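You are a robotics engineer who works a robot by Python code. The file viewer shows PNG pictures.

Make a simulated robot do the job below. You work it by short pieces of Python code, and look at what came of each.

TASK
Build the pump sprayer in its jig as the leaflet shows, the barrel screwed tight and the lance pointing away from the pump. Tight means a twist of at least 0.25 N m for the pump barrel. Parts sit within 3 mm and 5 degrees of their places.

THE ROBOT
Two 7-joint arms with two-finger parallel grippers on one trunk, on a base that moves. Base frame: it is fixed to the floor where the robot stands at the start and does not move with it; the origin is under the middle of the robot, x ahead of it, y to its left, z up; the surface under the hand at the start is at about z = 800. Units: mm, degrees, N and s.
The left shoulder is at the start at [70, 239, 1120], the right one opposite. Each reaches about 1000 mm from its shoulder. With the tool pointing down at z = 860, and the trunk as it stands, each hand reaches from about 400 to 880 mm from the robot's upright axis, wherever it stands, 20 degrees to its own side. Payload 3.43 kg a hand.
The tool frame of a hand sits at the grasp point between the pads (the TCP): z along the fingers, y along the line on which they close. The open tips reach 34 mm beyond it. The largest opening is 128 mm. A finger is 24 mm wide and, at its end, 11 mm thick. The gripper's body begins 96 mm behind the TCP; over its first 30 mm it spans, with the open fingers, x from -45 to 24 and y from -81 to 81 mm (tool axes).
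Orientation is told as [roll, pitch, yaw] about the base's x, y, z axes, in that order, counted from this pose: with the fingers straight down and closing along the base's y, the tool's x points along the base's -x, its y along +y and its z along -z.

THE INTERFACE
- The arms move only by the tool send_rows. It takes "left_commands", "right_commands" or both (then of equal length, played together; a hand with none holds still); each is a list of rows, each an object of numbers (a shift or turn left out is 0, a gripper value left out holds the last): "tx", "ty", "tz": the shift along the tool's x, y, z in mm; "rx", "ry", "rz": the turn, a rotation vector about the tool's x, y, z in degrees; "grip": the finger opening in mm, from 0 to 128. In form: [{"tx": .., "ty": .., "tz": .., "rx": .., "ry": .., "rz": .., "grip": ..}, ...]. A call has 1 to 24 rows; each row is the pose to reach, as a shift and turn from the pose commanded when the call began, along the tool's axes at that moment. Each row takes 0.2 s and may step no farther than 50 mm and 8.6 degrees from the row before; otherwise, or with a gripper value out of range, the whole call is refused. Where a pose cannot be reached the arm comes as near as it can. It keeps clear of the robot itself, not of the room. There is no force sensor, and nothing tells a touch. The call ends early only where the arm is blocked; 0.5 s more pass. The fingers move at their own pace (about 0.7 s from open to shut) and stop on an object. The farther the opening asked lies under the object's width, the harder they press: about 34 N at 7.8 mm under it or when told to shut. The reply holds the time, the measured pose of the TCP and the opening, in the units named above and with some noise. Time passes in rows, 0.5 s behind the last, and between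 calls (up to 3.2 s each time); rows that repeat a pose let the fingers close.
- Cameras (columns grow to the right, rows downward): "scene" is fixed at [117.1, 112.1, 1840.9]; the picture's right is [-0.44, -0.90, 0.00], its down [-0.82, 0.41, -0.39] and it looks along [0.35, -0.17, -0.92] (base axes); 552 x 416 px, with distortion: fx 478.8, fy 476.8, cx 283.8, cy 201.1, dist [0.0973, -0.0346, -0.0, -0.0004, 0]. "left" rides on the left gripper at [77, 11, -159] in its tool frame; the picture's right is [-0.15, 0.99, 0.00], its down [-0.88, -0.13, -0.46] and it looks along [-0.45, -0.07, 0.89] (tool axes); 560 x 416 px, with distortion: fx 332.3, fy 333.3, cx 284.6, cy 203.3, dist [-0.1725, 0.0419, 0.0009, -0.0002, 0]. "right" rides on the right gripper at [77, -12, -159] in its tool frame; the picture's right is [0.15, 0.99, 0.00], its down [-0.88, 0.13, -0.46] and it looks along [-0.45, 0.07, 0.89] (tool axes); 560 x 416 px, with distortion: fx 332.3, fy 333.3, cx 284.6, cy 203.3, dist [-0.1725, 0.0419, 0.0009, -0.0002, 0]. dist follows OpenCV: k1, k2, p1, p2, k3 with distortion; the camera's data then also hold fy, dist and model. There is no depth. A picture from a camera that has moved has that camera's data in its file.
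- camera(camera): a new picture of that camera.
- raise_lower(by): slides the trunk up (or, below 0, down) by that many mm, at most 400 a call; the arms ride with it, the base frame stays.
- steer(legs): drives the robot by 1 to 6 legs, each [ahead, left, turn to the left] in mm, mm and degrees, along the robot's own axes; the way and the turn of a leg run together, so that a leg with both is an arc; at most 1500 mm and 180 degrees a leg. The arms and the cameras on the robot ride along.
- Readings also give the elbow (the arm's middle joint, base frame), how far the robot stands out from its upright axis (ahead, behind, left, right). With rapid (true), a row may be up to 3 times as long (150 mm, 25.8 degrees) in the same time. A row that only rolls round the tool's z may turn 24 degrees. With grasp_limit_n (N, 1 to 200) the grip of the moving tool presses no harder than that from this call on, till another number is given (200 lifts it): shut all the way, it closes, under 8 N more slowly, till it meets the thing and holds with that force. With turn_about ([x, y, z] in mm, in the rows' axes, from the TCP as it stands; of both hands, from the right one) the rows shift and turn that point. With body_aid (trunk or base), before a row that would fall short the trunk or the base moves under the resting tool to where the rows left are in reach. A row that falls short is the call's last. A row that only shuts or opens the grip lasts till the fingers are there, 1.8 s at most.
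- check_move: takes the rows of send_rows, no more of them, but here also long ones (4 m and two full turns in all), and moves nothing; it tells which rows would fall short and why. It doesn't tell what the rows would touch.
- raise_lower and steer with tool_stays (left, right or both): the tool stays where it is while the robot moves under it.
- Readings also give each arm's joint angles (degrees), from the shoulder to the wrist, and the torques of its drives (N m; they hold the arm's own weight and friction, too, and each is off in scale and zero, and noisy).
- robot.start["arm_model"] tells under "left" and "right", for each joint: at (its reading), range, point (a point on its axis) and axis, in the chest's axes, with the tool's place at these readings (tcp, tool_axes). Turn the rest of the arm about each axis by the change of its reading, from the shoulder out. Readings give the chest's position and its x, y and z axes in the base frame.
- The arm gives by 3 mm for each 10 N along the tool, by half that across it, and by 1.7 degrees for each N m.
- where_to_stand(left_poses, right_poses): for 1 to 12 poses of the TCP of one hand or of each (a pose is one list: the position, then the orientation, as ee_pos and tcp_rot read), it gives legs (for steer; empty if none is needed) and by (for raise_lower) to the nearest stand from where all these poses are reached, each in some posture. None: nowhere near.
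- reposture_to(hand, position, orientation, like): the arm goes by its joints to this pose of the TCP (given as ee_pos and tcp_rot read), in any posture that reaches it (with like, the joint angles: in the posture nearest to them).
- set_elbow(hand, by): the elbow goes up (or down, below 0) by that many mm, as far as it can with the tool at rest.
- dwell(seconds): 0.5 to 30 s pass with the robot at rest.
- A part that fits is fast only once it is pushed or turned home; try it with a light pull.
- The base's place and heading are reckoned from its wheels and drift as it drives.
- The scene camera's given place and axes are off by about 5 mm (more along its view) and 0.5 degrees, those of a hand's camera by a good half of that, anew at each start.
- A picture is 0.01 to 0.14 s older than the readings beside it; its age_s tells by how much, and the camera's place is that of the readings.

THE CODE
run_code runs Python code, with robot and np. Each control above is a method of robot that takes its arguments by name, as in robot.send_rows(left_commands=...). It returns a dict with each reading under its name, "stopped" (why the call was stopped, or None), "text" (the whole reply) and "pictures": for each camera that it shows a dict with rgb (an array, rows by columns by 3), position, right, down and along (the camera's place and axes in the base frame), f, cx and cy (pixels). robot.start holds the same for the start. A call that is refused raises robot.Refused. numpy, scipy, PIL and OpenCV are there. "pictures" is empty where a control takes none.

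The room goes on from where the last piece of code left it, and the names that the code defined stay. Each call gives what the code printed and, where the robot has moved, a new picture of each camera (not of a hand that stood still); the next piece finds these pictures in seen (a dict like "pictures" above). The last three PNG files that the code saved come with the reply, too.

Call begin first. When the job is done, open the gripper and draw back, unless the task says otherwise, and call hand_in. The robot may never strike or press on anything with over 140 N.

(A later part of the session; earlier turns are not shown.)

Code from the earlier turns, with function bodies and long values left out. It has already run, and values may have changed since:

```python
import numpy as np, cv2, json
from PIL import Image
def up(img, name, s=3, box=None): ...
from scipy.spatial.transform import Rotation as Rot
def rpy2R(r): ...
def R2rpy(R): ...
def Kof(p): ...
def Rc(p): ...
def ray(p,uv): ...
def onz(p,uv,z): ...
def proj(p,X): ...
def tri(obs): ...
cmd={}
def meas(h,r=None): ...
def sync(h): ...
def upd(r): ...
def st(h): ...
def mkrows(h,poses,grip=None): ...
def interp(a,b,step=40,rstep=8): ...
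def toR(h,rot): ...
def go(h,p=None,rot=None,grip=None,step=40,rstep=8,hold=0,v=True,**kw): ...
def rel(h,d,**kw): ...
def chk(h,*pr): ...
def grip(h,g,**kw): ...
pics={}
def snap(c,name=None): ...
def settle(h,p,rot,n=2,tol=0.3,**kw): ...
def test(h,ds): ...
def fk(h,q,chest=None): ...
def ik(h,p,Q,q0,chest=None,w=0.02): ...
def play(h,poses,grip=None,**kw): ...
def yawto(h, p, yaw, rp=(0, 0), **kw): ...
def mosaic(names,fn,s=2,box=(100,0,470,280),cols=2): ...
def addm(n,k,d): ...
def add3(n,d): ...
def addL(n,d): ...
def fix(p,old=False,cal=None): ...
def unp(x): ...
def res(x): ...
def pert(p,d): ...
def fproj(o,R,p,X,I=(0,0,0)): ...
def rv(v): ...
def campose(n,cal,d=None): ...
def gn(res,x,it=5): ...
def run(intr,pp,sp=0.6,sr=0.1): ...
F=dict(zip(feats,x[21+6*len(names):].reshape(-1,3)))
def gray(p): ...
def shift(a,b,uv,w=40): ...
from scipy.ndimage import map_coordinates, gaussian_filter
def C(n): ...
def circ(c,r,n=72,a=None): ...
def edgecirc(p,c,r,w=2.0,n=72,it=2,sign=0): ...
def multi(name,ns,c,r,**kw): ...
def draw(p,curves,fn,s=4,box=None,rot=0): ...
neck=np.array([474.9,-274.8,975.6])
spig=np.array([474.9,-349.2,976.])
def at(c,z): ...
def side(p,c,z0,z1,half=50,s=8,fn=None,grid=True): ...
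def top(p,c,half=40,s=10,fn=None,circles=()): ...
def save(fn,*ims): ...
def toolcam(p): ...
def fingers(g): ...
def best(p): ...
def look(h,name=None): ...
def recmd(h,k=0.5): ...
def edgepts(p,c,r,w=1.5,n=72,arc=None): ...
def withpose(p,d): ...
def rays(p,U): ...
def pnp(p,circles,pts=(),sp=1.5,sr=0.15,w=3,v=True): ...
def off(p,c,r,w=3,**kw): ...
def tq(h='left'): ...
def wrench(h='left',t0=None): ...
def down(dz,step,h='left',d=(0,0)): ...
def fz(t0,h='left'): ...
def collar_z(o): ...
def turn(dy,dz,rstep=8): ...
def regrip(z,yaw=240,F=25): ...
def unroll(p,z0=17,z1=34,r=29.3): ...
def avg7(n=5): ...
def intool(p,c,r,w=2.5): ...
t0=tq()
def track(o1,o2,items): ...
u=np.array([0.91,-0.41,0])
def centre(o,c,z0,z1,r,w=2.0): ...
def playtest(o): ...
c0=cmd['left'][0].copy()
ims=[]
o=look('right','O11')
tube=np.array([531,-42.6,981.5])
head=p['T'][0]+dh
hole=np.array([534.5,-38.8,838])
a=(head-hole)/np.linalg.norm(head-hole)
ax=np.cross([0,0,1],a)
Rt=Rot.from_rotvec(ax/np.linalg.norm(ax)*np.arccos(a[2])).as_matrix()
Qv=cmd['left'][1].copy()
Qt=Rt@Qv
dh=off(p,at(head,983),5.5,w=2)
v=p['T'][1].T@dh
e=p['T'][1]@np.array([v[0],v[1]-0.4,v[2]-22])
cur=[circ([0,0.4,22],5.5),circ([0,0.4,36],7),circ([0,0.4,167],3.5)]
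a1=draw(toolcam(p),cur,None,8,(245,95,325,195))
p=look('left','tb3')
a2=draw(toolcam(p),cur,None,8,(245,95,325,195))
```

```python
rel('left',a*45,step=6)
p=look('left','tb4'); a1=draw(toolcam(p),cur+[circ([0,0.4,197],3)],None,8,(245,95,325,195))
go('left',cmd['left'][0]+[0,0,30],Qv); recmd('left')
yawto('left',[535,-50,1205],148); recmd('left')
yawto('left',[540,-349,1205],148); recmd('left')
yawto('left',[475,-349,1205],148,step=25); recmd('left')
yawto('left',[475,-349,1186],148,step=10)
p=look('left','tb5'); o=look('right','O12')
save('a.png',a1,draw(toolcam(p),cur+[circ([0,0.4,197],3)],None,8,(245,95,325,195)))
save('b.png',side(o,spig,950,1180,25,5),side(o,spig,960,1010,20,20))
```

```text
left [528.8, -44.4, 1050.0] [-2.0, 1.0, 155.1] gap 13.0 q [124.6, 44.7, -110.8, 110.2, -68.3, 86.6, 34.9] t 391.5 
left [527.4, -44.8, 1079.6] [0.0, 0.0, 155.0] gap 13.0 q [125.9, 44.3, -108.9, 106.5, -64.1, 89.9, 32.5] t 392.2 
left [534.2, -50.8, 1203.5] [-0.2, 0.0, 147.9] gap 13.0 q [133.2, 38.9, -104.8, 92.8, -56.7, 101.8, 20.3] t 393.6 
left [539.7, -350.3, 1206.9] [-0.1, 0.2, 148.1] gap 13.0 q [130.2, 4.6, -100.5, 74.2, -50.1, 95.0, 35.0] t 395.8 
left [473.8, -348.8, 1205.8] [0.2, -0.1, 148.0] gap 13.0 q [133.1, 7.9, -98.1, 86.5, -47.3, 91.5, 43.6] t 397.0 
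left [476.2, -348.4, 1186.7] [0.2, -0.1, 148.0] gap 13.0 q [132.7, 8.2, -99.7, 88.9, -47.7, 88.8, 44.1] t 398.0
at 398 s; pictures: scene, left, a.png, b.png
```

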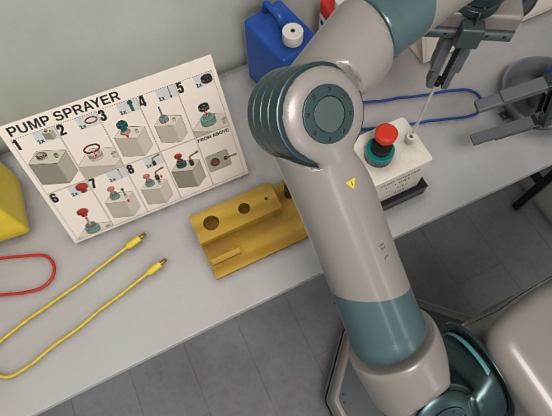

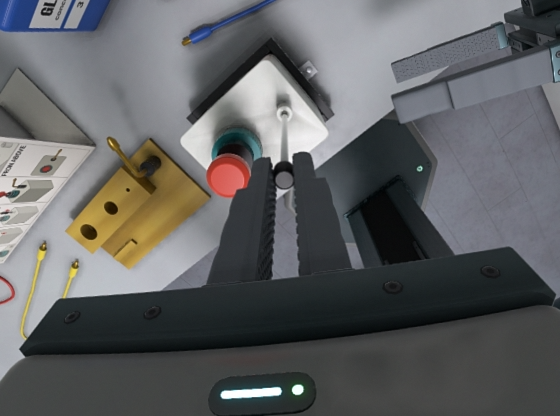

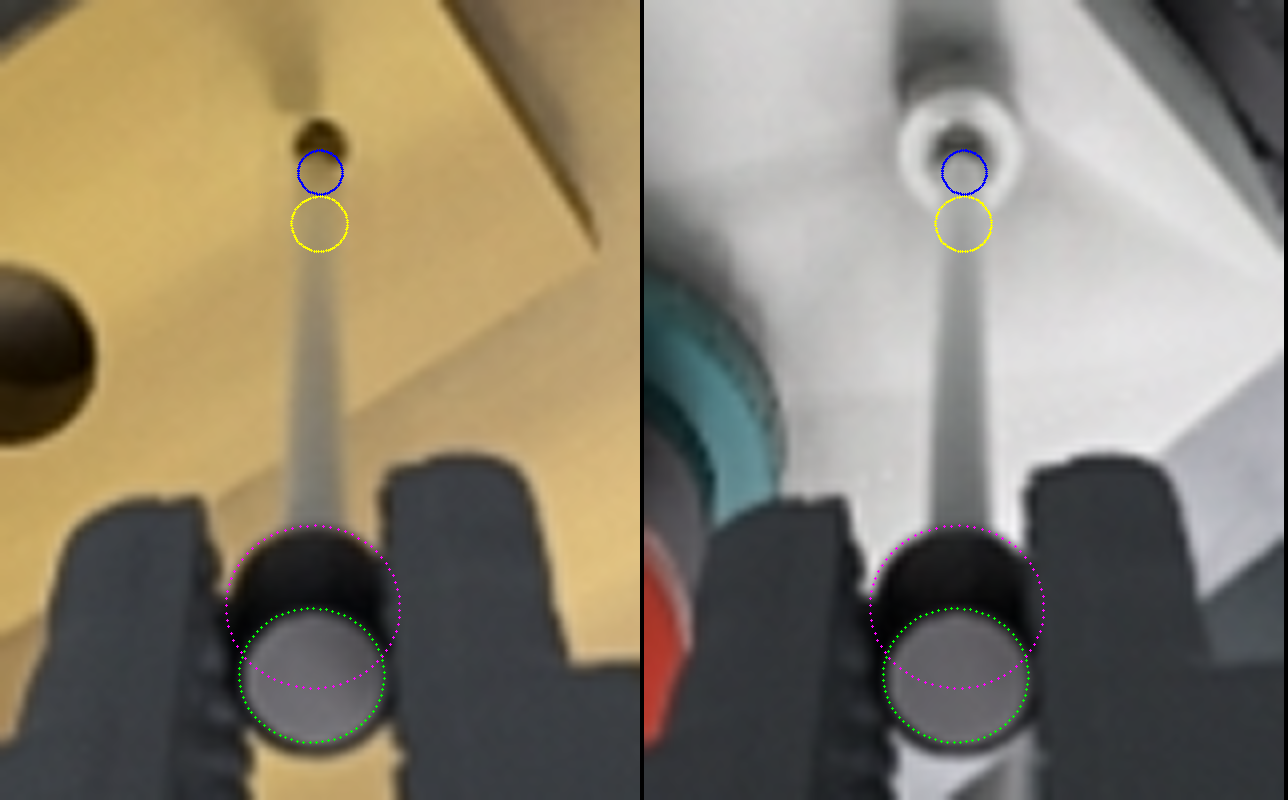

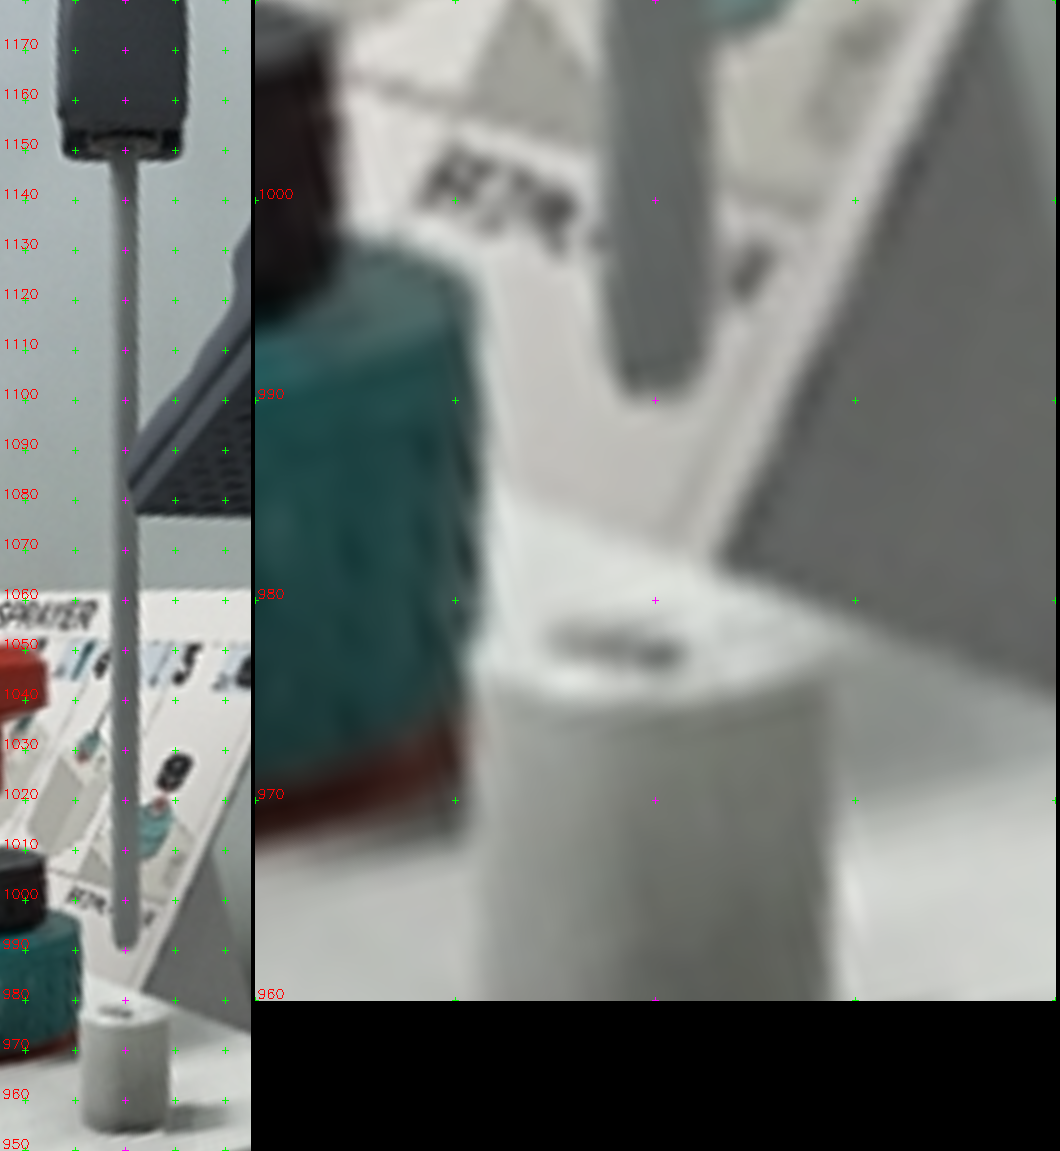

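```python
down(10,4,d=(0.2,0.35)); t0=tq()
p=look('left'); o=look('right')
save('a.png',side(o,spig,960,1000,18,18),draw(toolcam(p),[circ([0,0.4,197],3)],None,16,(265,95,305,140)))
```

```text
cmd [ 475.2  -348.65 1176.  ] meas-cmd [0.3  1.15 0.6 ] rot [0.2, -0.1, 148.0] gap 13.0 tq [18.33  2.6   4.6  -6.07  0.27 -0.19  0.15]
at 399 s; pictures: scene, left, a.png
```

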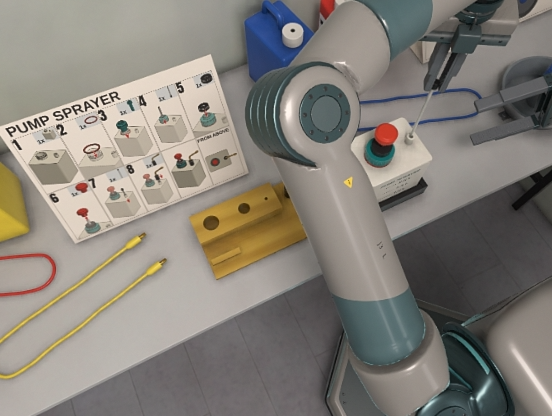

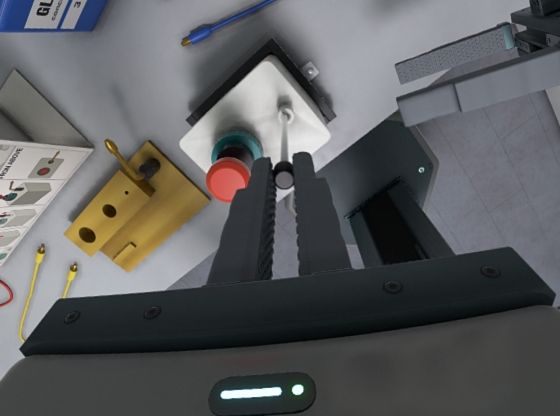

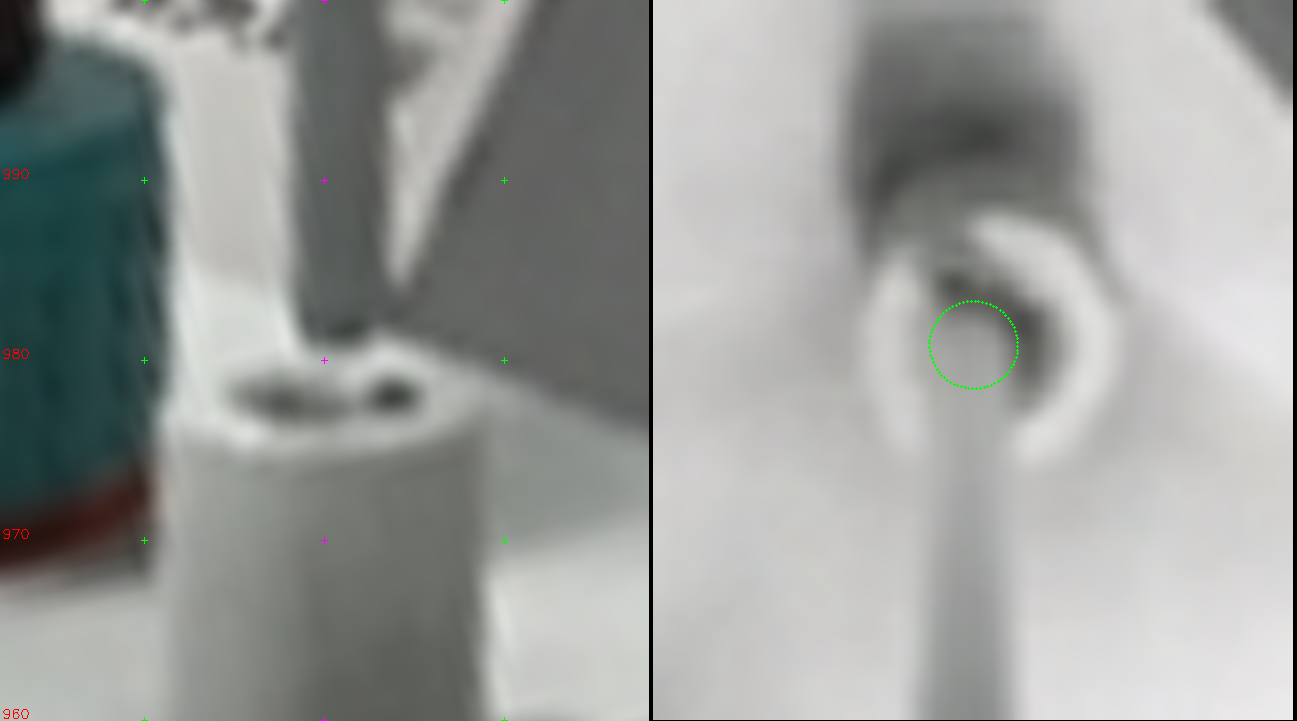

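```python
down(0.5,2,d=(-1.0,-0.4))
down(9,1.8); print(fz(t0))
p=look('left'); o=look('right')
save('a.png',side(o,spig,960,1000,18,18),draw(toolcam(p),cur+[circ([0,0.4,197],3)],None,8,(245,95,325,195)))
```

```text
cmd [ 474.2  -349.05 1175.5 ] meas-cmd [0.2  0.15 1.6 ] rot [0.2, -0.1, 148.0] gap 13.0 tq [19.16  2.02  4.25 -6.98  0.38 -0.03  0.26]
cmd [ 474.2  -349.05 1166.5 ] meas-cmd [0.5  0.85 0.6 ] rot [0.2, -0.1, 148.0] gap 13.0 tq [18.77  2.88  3.89 -6.55  0.21 -0.14  0.2 ]
[-1.15 -0.57 -0.36]
at 401 s; pictures: scene, left, a.png
```

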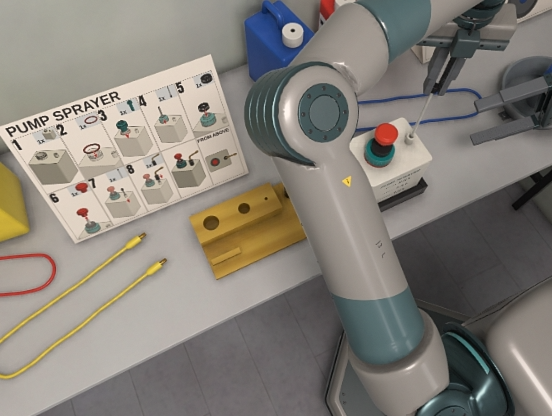

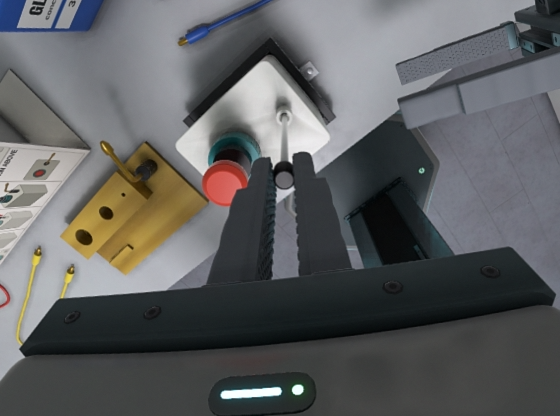

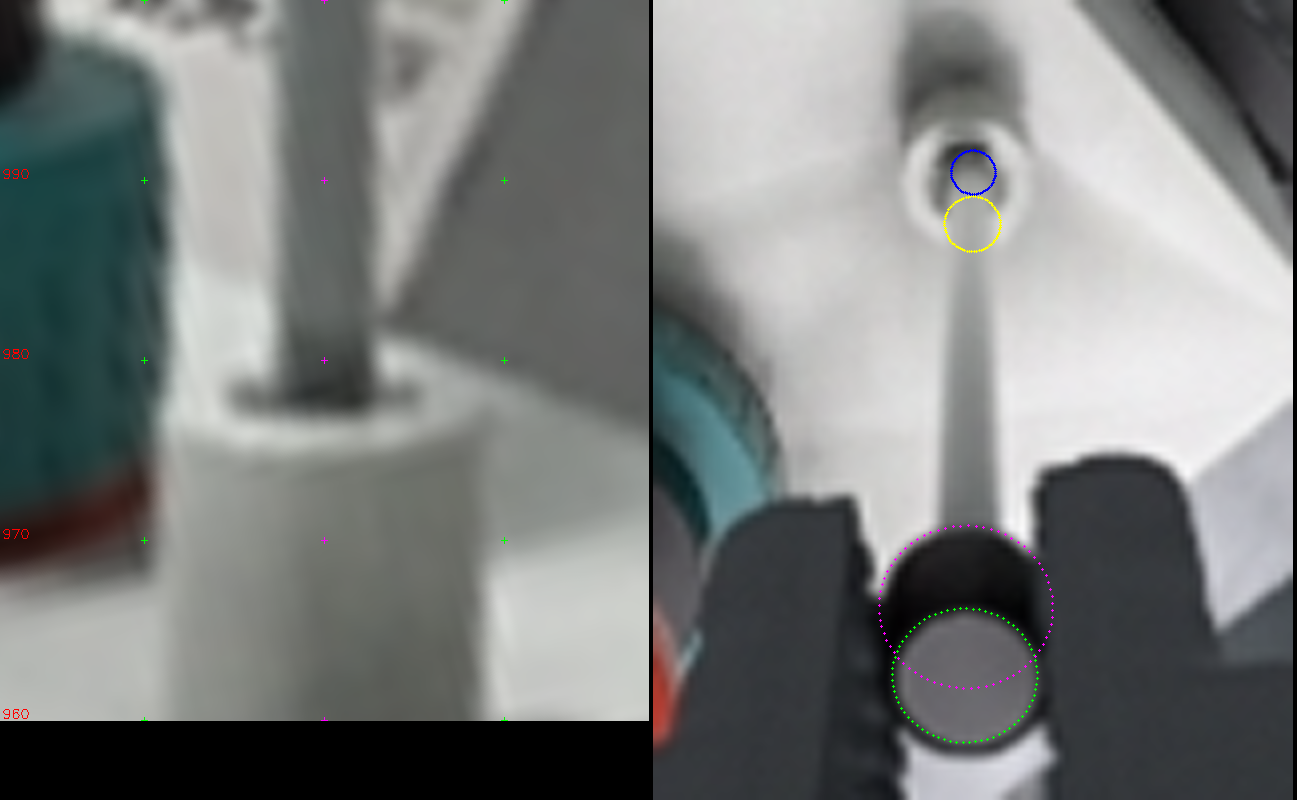

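```python
for dz in (25,40,40,38):
    t0=tq(); down(dz,6); print('   F',fz(t0))
    if fz(t0)[2]>5: break
p=look('left'); o=look('right'); intool(p,spig,8.9,w=2)
save('a.png',side(o,spig,955,1010,25,13),draw(toolcam(p),cur,None,7,(235,105,335,205)))
```

```text
cmd [ 474.2  -349.05 1141.5 ] meas-cmd [ 1.8   0.45 -1.6 ] rot [0.2, -0.1, 148.0] gap 13.0 tq [18.82  1.4   4.03 -5.47  0.27 -0.14  0.17]
   F [2.36 1.03 1.1 ]
cmd [ 474.2  -349.05 1101.5 ] meas-cmd [1.1  0.75 0.3 ] rot [0.2, -0.1, 148.0] gap 13.0 tq [18.92  1.33  4.33 -6.25  0.23 -0.16  0.23]
   F [-1.09  1.07 -0.49]
cmd [ 474.2  -349.05 1061.5 ] meas-cmd [ 1.2   1.75 -0.4 ] rot [0.2, -0.1, 148.0] gap 13.0 tq [20.31  1.71  4.65 -5.68  0.37 -0.07  0.12]
   F [ 1.82 -1.59 -2.62]
cmd [ 474.2  -349.05 1023.5 ] meas-cmd [ 1.4  -0.45  0.4 ] rot [0.2, -0.1, 148.0] gap 13.0 tq [19.77  1.03  4.53 -5.69  0.01 -0.3   0.17]
   F [-0.59  1.44  1.6 ]
in tool [-2.42  0.03 47.38] D 18.83 q 0.81
at 408 s; pictures: scene, left, a.png
```

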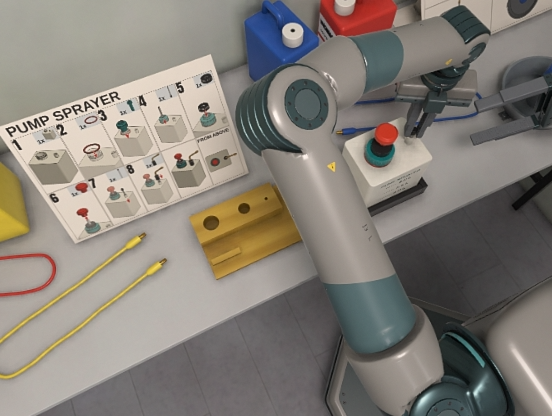

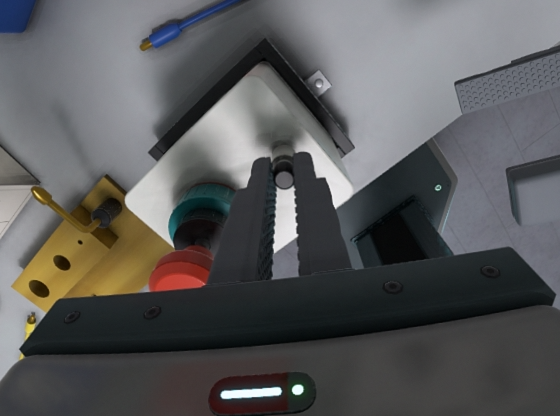

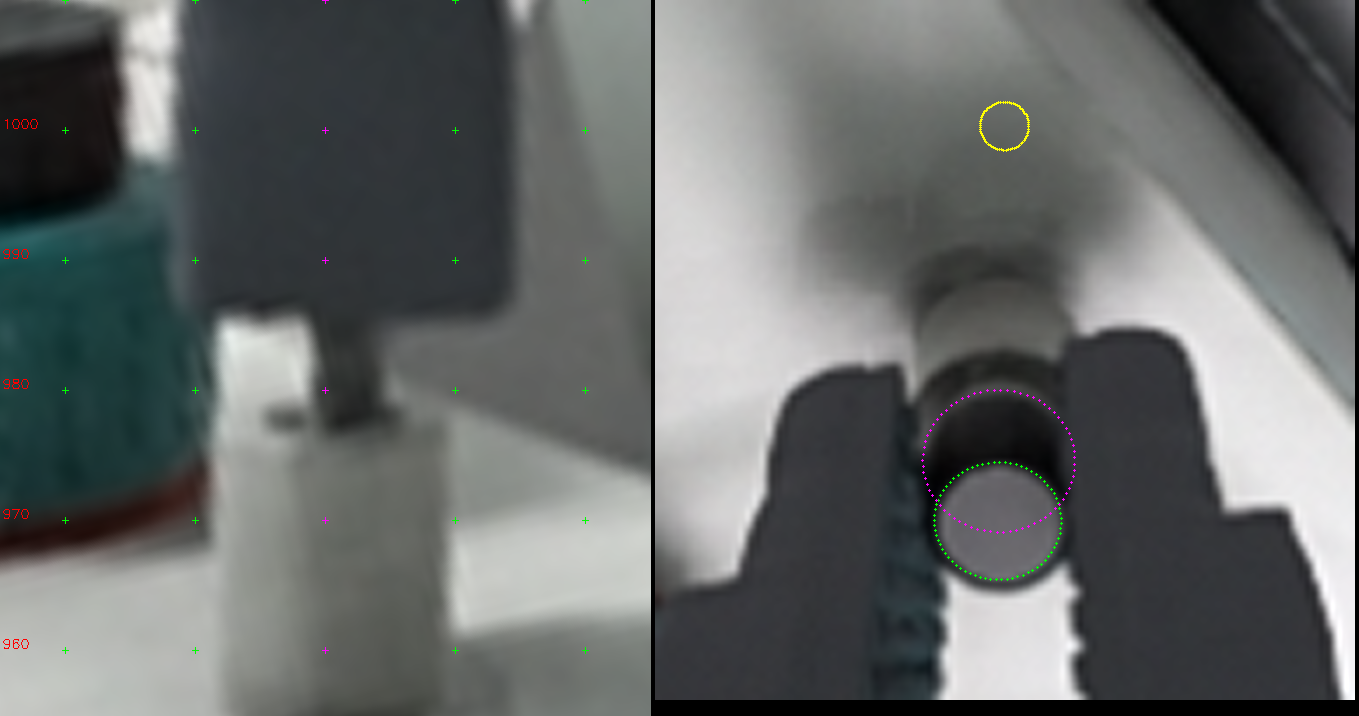

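```python
down(6,3,d=(-1.0,0.6)); t0=tq(); ims=[]
for i in range(7):
    down(2.5,2.5); f=fz(t0); print('   F',f); ims.append(side(look('right'),spig,960,1000,22,8))
    if f[2]>7: break
p=look('left')
save('a.png',*ims[-3:],draw(toolcam(p),cur,None,5,(245,135,325,200)))
```

```text
cmd [ 473.2  -348.45 1017.5 ] meas-cmd [ 1.2   0.55 -0.3 ] rot [0.2, -0.1, 148.0] gap 13.0 tq [19.48  1.92  4.32 -4.63  0.15 -0.14  0.21]
cmd [ 473.2  -348.45 1015.  ] meas-cmd [ 1.1  -0.15 -0.5 ] rot [0.2, -0.1, 148.0] gap 13.0 tq [19.58  1.14  4.35 -4.9   0.19 -0.03  0.15]
   F [-0.07  1.08  0.32]
cmd [ 473.2  -348.45 1012.5 ] meas-cmd [ 1.   -0.85  0.3 ] rot [0.2, -0.1, 148.0] gap 13.0 tq [18.85  1.63  4.52 -4.13  0.21 -0.09  0.13]
   F [0.96 0.25 0.78]
cmd [ 473.2  -348.45 1010.  ] meas-cmd [ 1.   -0.95  2.8 ] rot [0.1, 0.0, 148.0] gap 13.0 tq [17.23  0.83  4.   -4.2   0.24 -0.4   0.21]
   F [0.08 2.06 4.39]
cmd [ 473.2  -348.45 1007.5 ] meas-cmd [ 1.   -1.05  5.2 ] rot [-0.1, 0.0, 147.9] gap 13.0 tq [16.59 -0.25  2.15 -3.14  0.01 -0.73  0.21]
   F [0.33 1.72 7.9 ]
at 411 s; pictures: scene, left, a.png
```

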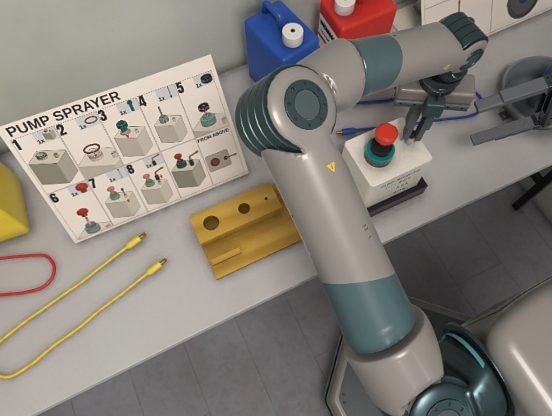

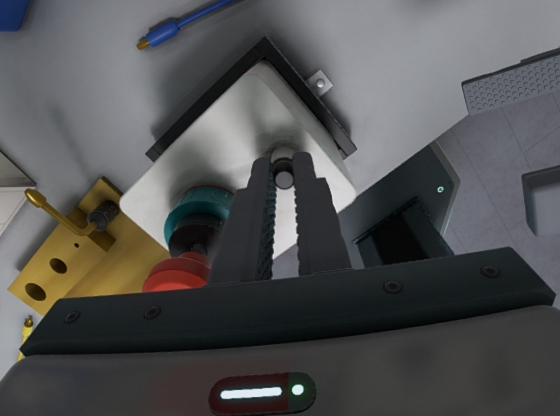

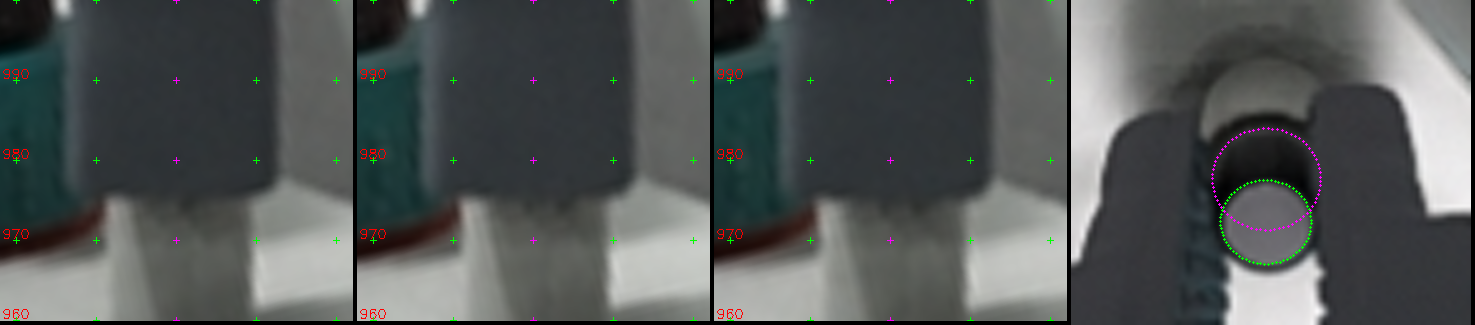

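```python
grip('left',0,grasp_limit_n=32)
down(3,1.5); print(fz(t0)); down(-7,3); oa=look('right')
u2=np.array([0.84,-0.54,0])
items=[('finger',at(spig,977)+12*u2,7),('cap',at(neck,990)-8*u,12),('tank corner',np.array([415,-370,955.]),14),('jig',F['jFR'],14)]
for z in (1013.5,1015):
    down(cmd['left'][0][2]-z,2); print('   F',fz(t0)); ob=look('right'); track(oa,ob,items)
save('a.png',side(oa,spig,960,1000,22,12),side(ob,spig,960,1000,22,12))
```

```text
left [474.1, -349.6, 1012.7] [-0.2, 0.0, 147.9] gap 12.0 q [122.3, 7.7, -108.2, 103.6, -60.7, 71.5, 53.3] t 411.2 
cmd [ 473.2  -348.45 1004.5 ] meas-cmd [ 0.8  -1.15  8.2 ] rot [-0.1, 0.3, 147.9] gap 12.0 tq [12.6  -1.08  0.97 -0.57  0.32 -0.44  0.1 ]
[ 3.35  0.77 14.8 ]
cmd [ 473.2  -348.45 1011.5 ] meas-cmd [ 1.1  -1.05  1.3 ] rot [0.0, 0.0, 147.8] gap 12.0 tq [18.67  1.83  3.06 -4.46 -0.03  0.1   0.08]
cmd [ 473.2  -348.45 1013.5 ] meas-cmd [ 1.3  -0.35 -0.7 ] rot [0.0, 0.0, 147.8] gap 12.0 tq [20.06  2.19  4.84 -4.38  0.27  0.12  0.16]
   F [ 1.14 -0.82 -1.78]
    finger dz 0.05    cap dz 0.01    tank corner dz -0.06    jig dz -0.54
cmd [ 473.2  -348.45 1015.  ] meas-cmd [ 1.8  -0.15 -0.3 ] rot [0.0, 0.0, 147.8] gap 12.0 tq [20.01  2.44  4.75 -5.56  0.35  0.11  0.11]
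   F [-0.92 -0.03 -1.55]
    finger dz 1.23    cap dz -0.12    tank corner dz -0.31    jig dz -0.53
at 414 s; pictures: scene, a.png
```

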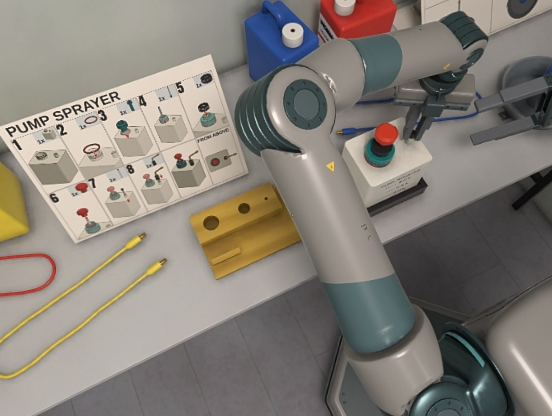

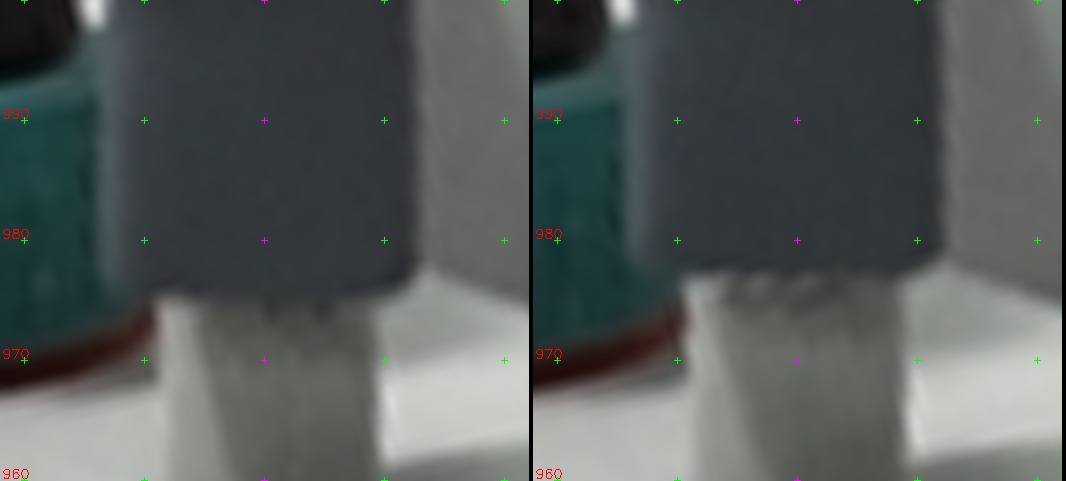

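```python
down(3.5,2); grip('left',26)
rel('left',[0,0,32],step=10)
o=look('right','O13'); p=look('left','tb6')
save('a.png',side(o,spig,955,1015,25,13),draw(p,[circ(spig,9),circ(at(spig,990),5.5)],None,8,(245,115,325,200)))
print(edgecirc(p,at(spig,990),5.5,w=2,it=3))
```

```text
cmd [ 473.2  -348.45 1011.5 ] meas-cmd [0.8  0.65 1.  ] rot [-0.1, 0.1, 147.8] gap 12.0 tq [19.33  0.86  4.24 -4.49  0.26 -0.09  0.24]
left [474.6, -347.7, 1010.2] [-0.1, 0.0, 147.8] gap 26.2 q [122.3, 7.8, -108.2, 104.1, -60.9, 71.4, 53.7] t 415.2 
left [472.7, -348.4, 1043.2] [-0.1, 0.0, 147.8] gap 26.2 q [124.2, 8.4, -106.0, 102.3, -58.2, 74.6, 52.0] t 416.5 
(array([ 473.18, -348.98,  990.  ]), np.float64(7.079822358415079), 0.7428571428571429)
at 417 s; pictures: scene, left, a.png
```

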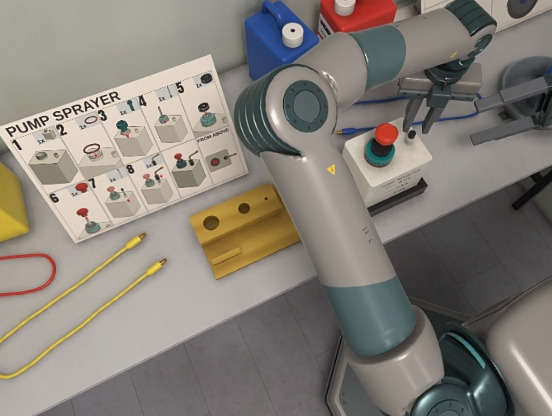

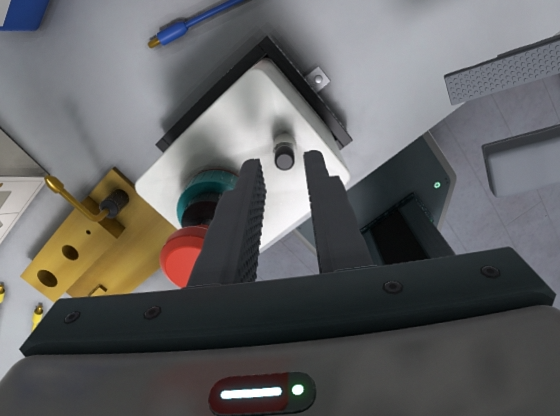

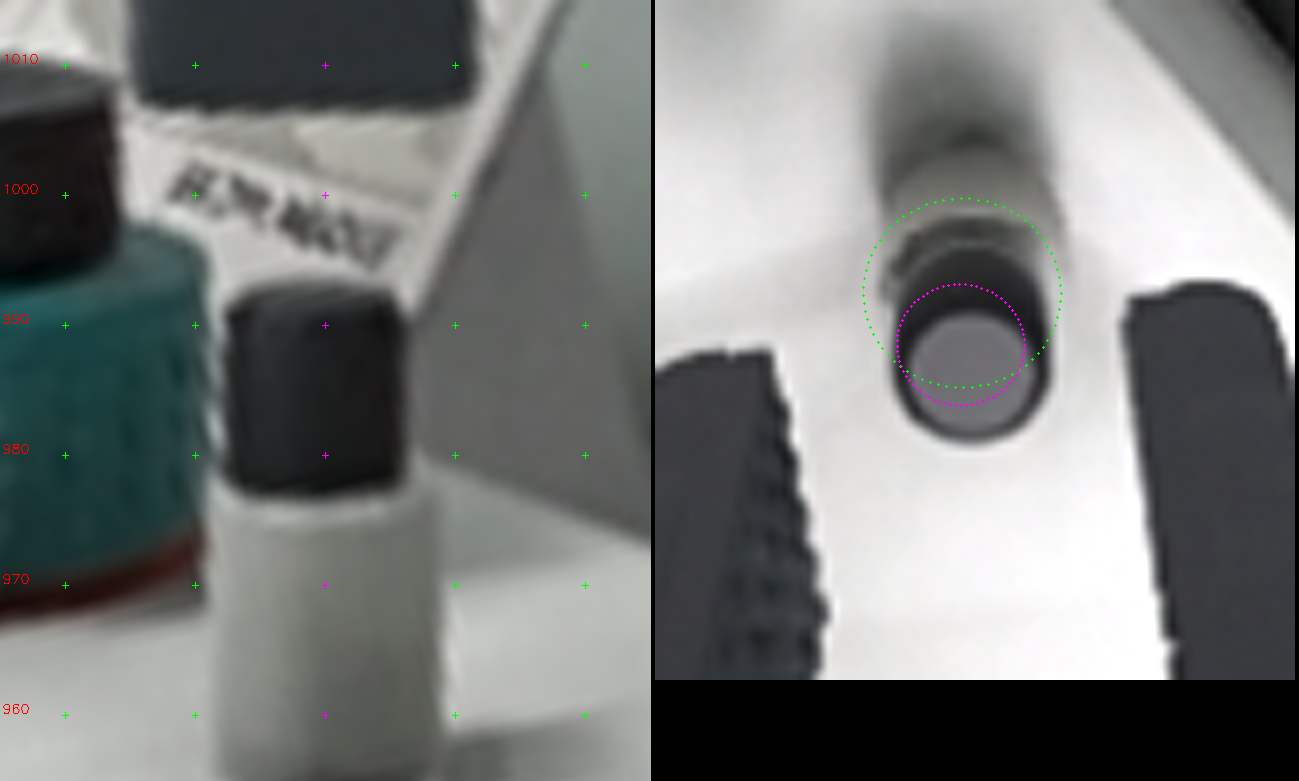

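```python
rel('left',[0,0,70]); recmd('left')
yawto('left',[545,-340,1115],148,grip=40); yawto('left',[555,-120,1100],148); recmd('left')
for nm,pos,yw,rp in (('N1',[560,-120,975],150,(0,0)),('N2',[560,-130,975],60,(0,0)),('N3',[560,-100,985],240,(0,0))):
    yawto('left',pos,yw,rstep=12); recmd('left'); snap('left',nm)
ims=[cv2.resize(pics[n]['rgb'][0:200,170:400],None,fx=4,fy=4,interpolation=cv2.INTER_CUBIC) for n in('N1','N2','N3')]
for k,f in enumerate('abc'): Image.fromarray(ims[k]).save(f+'.png')
```

```text
left [473.7, -350.0, 1111.7] [0.0, 0.1, 147.7] gap 26.2 q [128.6, 8.5, -102.7, 97.0, -52.7, 80.9, 48.4] t 417.5 
left [544.2, -337.3, 1115.5] [0.0, -0.1, 147.7] gap 40.1 q [124.7, 7.9, -104.0, 85.0, -55.0, 85.8, 38.8] t 418.5 
left [556.1, -117.9, 1100.7] [0.0, 0.0, 147.7] gap 40.1 q [126.0, 33.8, -108.7, 99.0, -60.7, 88.3, 27.3] t 420.3 
left [558.3, -117.1, 975.9] [-0.2, 0.0, 150.3] gap 40.1 q [117.6, 34.5, -114.6, 106.0, -70.4, 76.7, 34.0] t 421.7 
left [561.8, -131.4, 975.5] [0.3, 0.0, 59.8] gap 40.1 q [110.6, 34.7, -104.5, 104.9, -74.4, 83.6, -53.5] t 424.0 
Traceback (most recent call last):
  File "code84", line 5, in <module>
    yawto('left',pos,yw,rstep=12); recmd('left'); snap('left',nm)
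    ~~~~~^^^^^^^^^^^^^^^^^^^^^^^^
  File "code16", line 19, in yawto
    r=play(h,poses,**kw); cyaw[h]=yaw
  File "code16", line 6, in play
    r=upd(robot.send_rows(**{h+'_commands':mkrows(h,ch,grip)},**kw))
          ~~~~~~~~~~~~~~~^^^^^^^^^^^^^^^^^^^^^^^^^^^^^^^^^^^^^^^^^^
Refused: row 2 steps farther than a row can; nothing moved
at 424 s; pictures: scene, left
```

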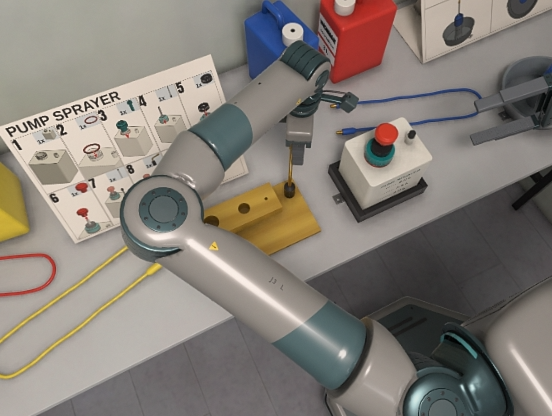

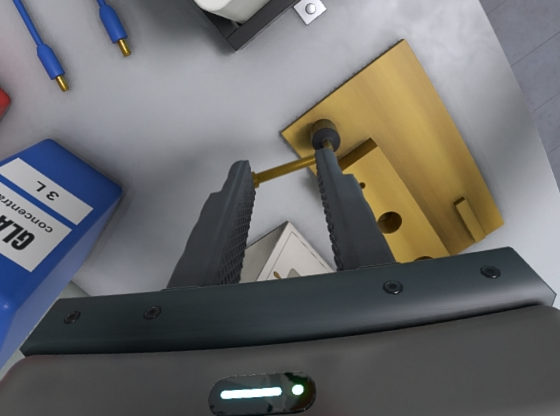

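```python
for nm,pos,yw in (('N2',[575,-105,980],60),('N1',[545,-110,980],150),('N3',[550,-145,980],240)):
    yawto('left',pos,yw,grip=100); recmd('left'); snap('left',nm)
ims=[cv2.resize(pics[n]['rgb'][0:200,170:400],None,fx=4,fy=4,interpolation=cv2.INTER_CUBIC) for n in('N1','N2','N3')]
for k,f in enumerate('abc'): Image.fromarray(ims[k]).save(f+'.png')
```

```text
left [576.7, -105.5, 980.3] [0.0, 0.5, 60.1] gap 100.4 q [111.1, 36.9, -105.3, 102.4, -73.9, 84.0, -57.9] t 424.9 
left [543.5, -110.2, 979.1] [-0.1, -0.1, 149.9] gap 100.4 q [118.0, 36.5, -113.8, 109.1, -70.8, 77.4, 35.2] t 427.8 
left [549.8, -145.0, 980.3] [-0.1, 0.2, -119.6] gap 100.4 q [125.1, 28.2, -124.3, 106.7, -63.6, 68.1, 123.7] t 430.9
at 431 s; pictures: scene, left, a.png, b.png, c.png
```

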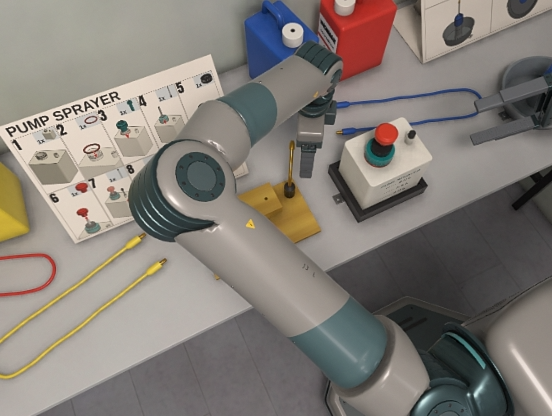

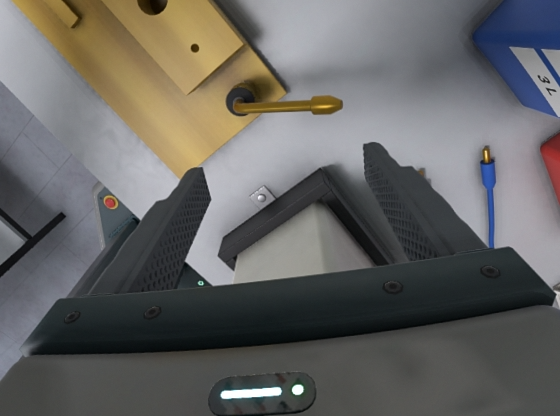

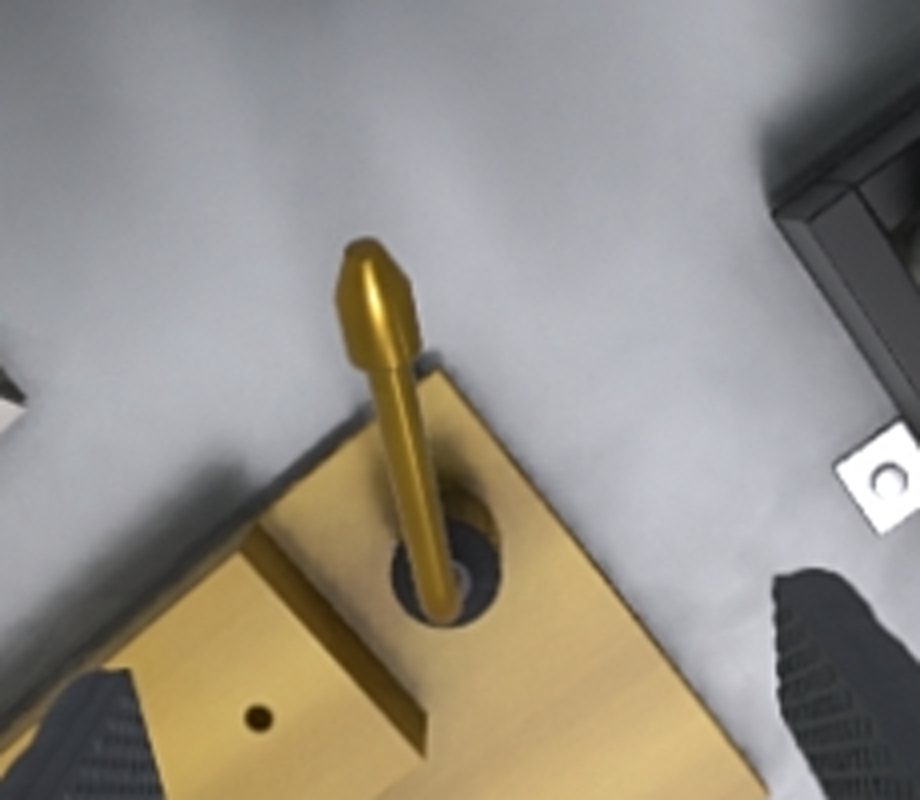

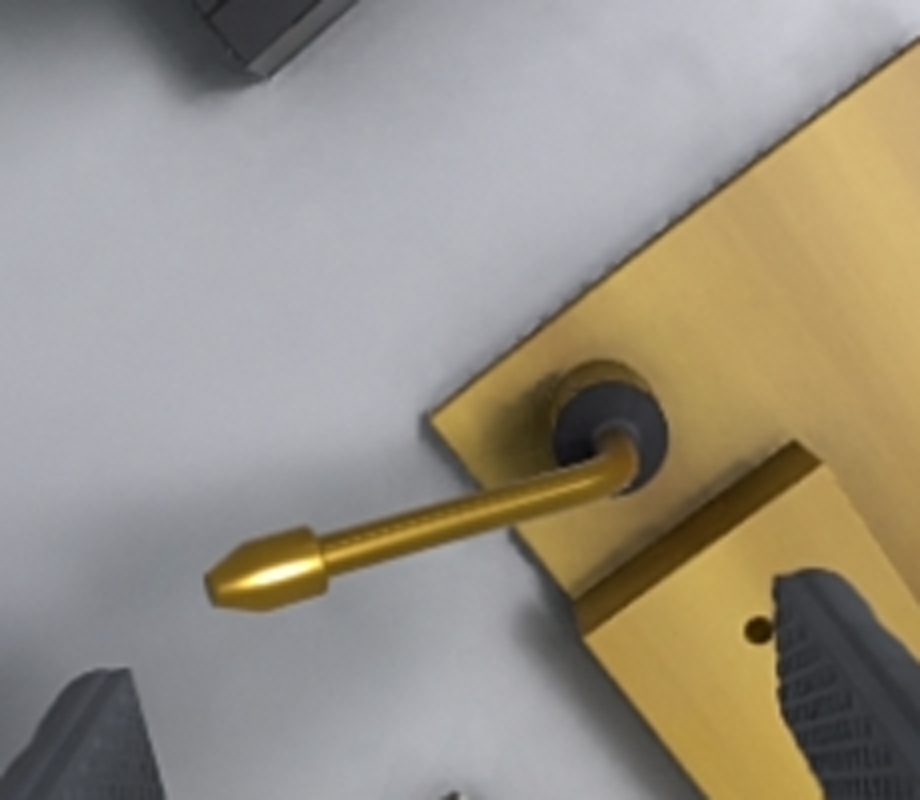

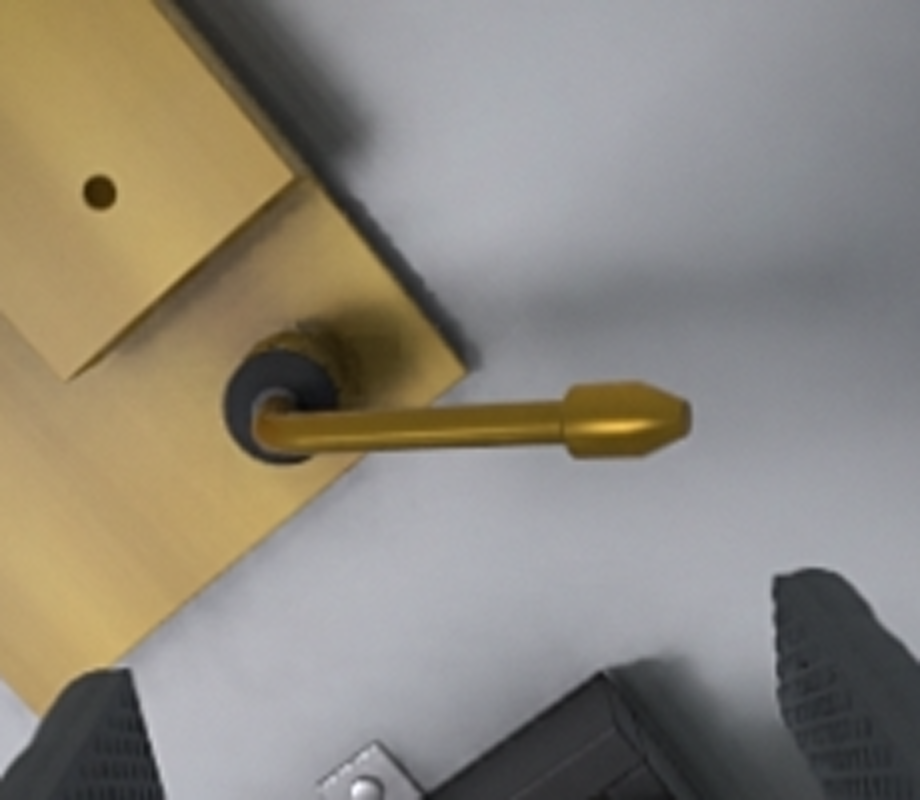

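```python
def px4(X,Y): return ((X+.5)/4-.5+170,(Y+.5)/4-.5)
Ns={n:best(pics[n]) for n in('N1','N2','N3')}
# refine each view on the tube's hole and the rack corner
for n,(h_,c_) in dict(N1=((259,718),(438,371)),N2=((759,630),(427,416)),N3=((99,192),(468,372))).items():
    print(n,onz(Ns[n],px4(*h_),838),onz(Ns[n],px4(*c_),808))
    d=np.array([534.5,-38.8,838])-onz(Ns[n],px4(*h_),838); Ns[n]=withpose(Ns[n],np.r_[d,0,0,0])
tip=tri([(Ns['N1'],px4(361,246)),(Ns['N2'],px4(208,590)),(Ns['N3'],px4(688,416))])
nb=tri([(Ns['N1'],px4(388,352)),(Ns['N2'],px4(320,560)),(Ns['N3'],px4(570,421))])
sk=tri([(Ns['N1'],px4(446,574)),(Ns['N2'],px4(611,437)),(Ns['N3'],px4(281,406))])
print(tip,nb,sk)
for n in Ns: print(edgecirc(Ns[n],sk[0],12.5,w=1.5))
for q in(tip,nb): v=q[0]-sk[0]; print(np.degrees(np.arctan2(v[1],v[0])),np.linalg.norm(v[:2]))
sock=sk[0].copy()
save('a.png',draw(C('A4'),[circ(sock,12.5),circ(at(sock,808),12.5)],None,8,(245,150,305,215)),draw(C('R7'),[circ(sock,12.5),circ(at(sock,808),12.5)],None,8,(275,90,335,155)),draw(C('L4'),[circ(sock,12.5),circ(at(sock,808),12.5)],None,8,(180,120,250,190),rot=-1))
```

```text
N1 [534.19 -39.53 838.  ] [ 568.88 -124.35  808.  ]
N2 [534.56 -39.01 838.  ] [ 569.94 -125.19  808.  ]
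N3 [533.92 -38.7  838.  ] [ 569.62 -123.83  808.  ]
(array([ 604.31, -138.95,  920.71]), [0.4, 0.18, 0.57]) (array([ 587.87, -129.68,  910.79]), [0.65, 0.61, 0.3]) (array([535.66, -99.79, 843.18]), [0.29, 0.13, 0.26])
(array([535.3 , -99.39, 843.18]), np.float64(12.985695035021076), 0.8867924528301887)
(array([536.02, -99.59, 843.18]), np.float64(13.133566141756893), 0.875)
(array([ 535.62, -100.03,  843.18]), np.float64(13.04185078347885), 0.875)
-29.702955845605608 79.03581944602972
-29.79251943579373 60.16187373069774
at 431 s; pictures: a.png
```

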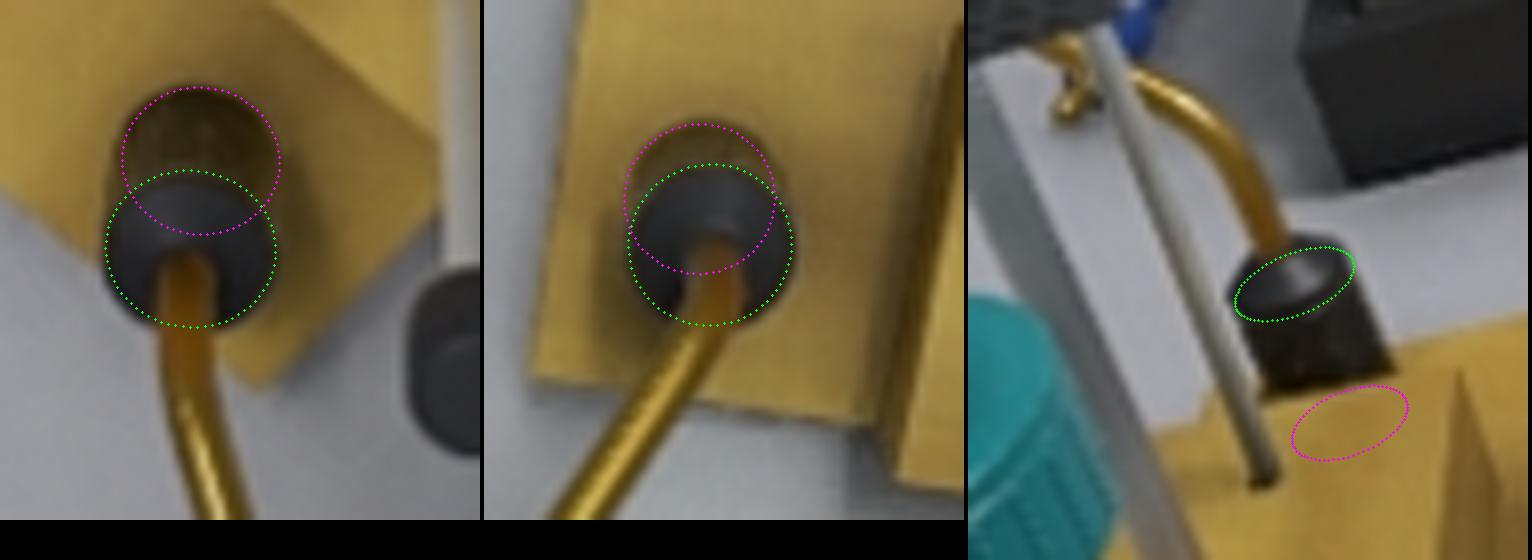

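```python
yawto('left',[535.6,-100,985],150.3,grip=39); recmd('left')
yawto('left',[535.6,-100,890],150.3,step=20)
sk=at(sock,843.5)
p=look('left'); d=off(p,sk,13,w=2.5)
rel('left',[d[0]*.85,d[1]*.85,-20],step=8)
p=look('left'); d=off(p,sk,13,w=2.5)
rel('left',[d[0]*.8,d[1]*.8,854-p['T'][0][2]],step=6)
p=look('left','ln1'); d=off(p,sk,13,w=2.5)
cur=[circ([0,0.4,10.5],13),circ([0,0.4,46],13),np.linspace([20,0.4,-35],[79,0.4,-66.7],20)]
draw(toolcam(p),cur,'a.png',4,(200,0,380,240))
```

```text
left [537.9, -100.4, 984.7] [0.0, 0.1, 150.3] gap 39.6 q [118.9, 38.2, -113.6, 110.4, -70.7, 78.0, 35.4] t 434.0 
left [535.6, -98.0, 889.1] [0.0, 0.1, 150.4] gap 39.6 q [110.9, 37.9, -117.7, 112.7, -80.2, 70.6, 39.1] t 435.4 
target-TCP [  0.11  -1.2  -45.56] D 26.11 q 0.84 TCP [534.95 -98.9  889.06]
left [535.1, -101.6, 869.7] [0.0, 0.1, 150.4] gap 39.6 q [109.9, 37.1, -119.4, 112.8, -81.6, 68.4, 39.9] t 436.4 
target-TCP [  0.33   1.01 -26.23] D 26.44 q 0.90 TCP [ 534.61 -100.88  869.73]
left [535.2, -101.0, 854.9] [0.0, 0.1, 150.4] gap 39.6 q [108.4, 37.0, -119.9, 112.5, -83.2, 67.5, 40.3] t 437.4 
target-TCP [ -0.86   0.18 -11.75] D 26.63 q 0.88 TCP [ 534.9  -100.58  855.25]
at 437 s; pictures: scene, left, a.png
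```

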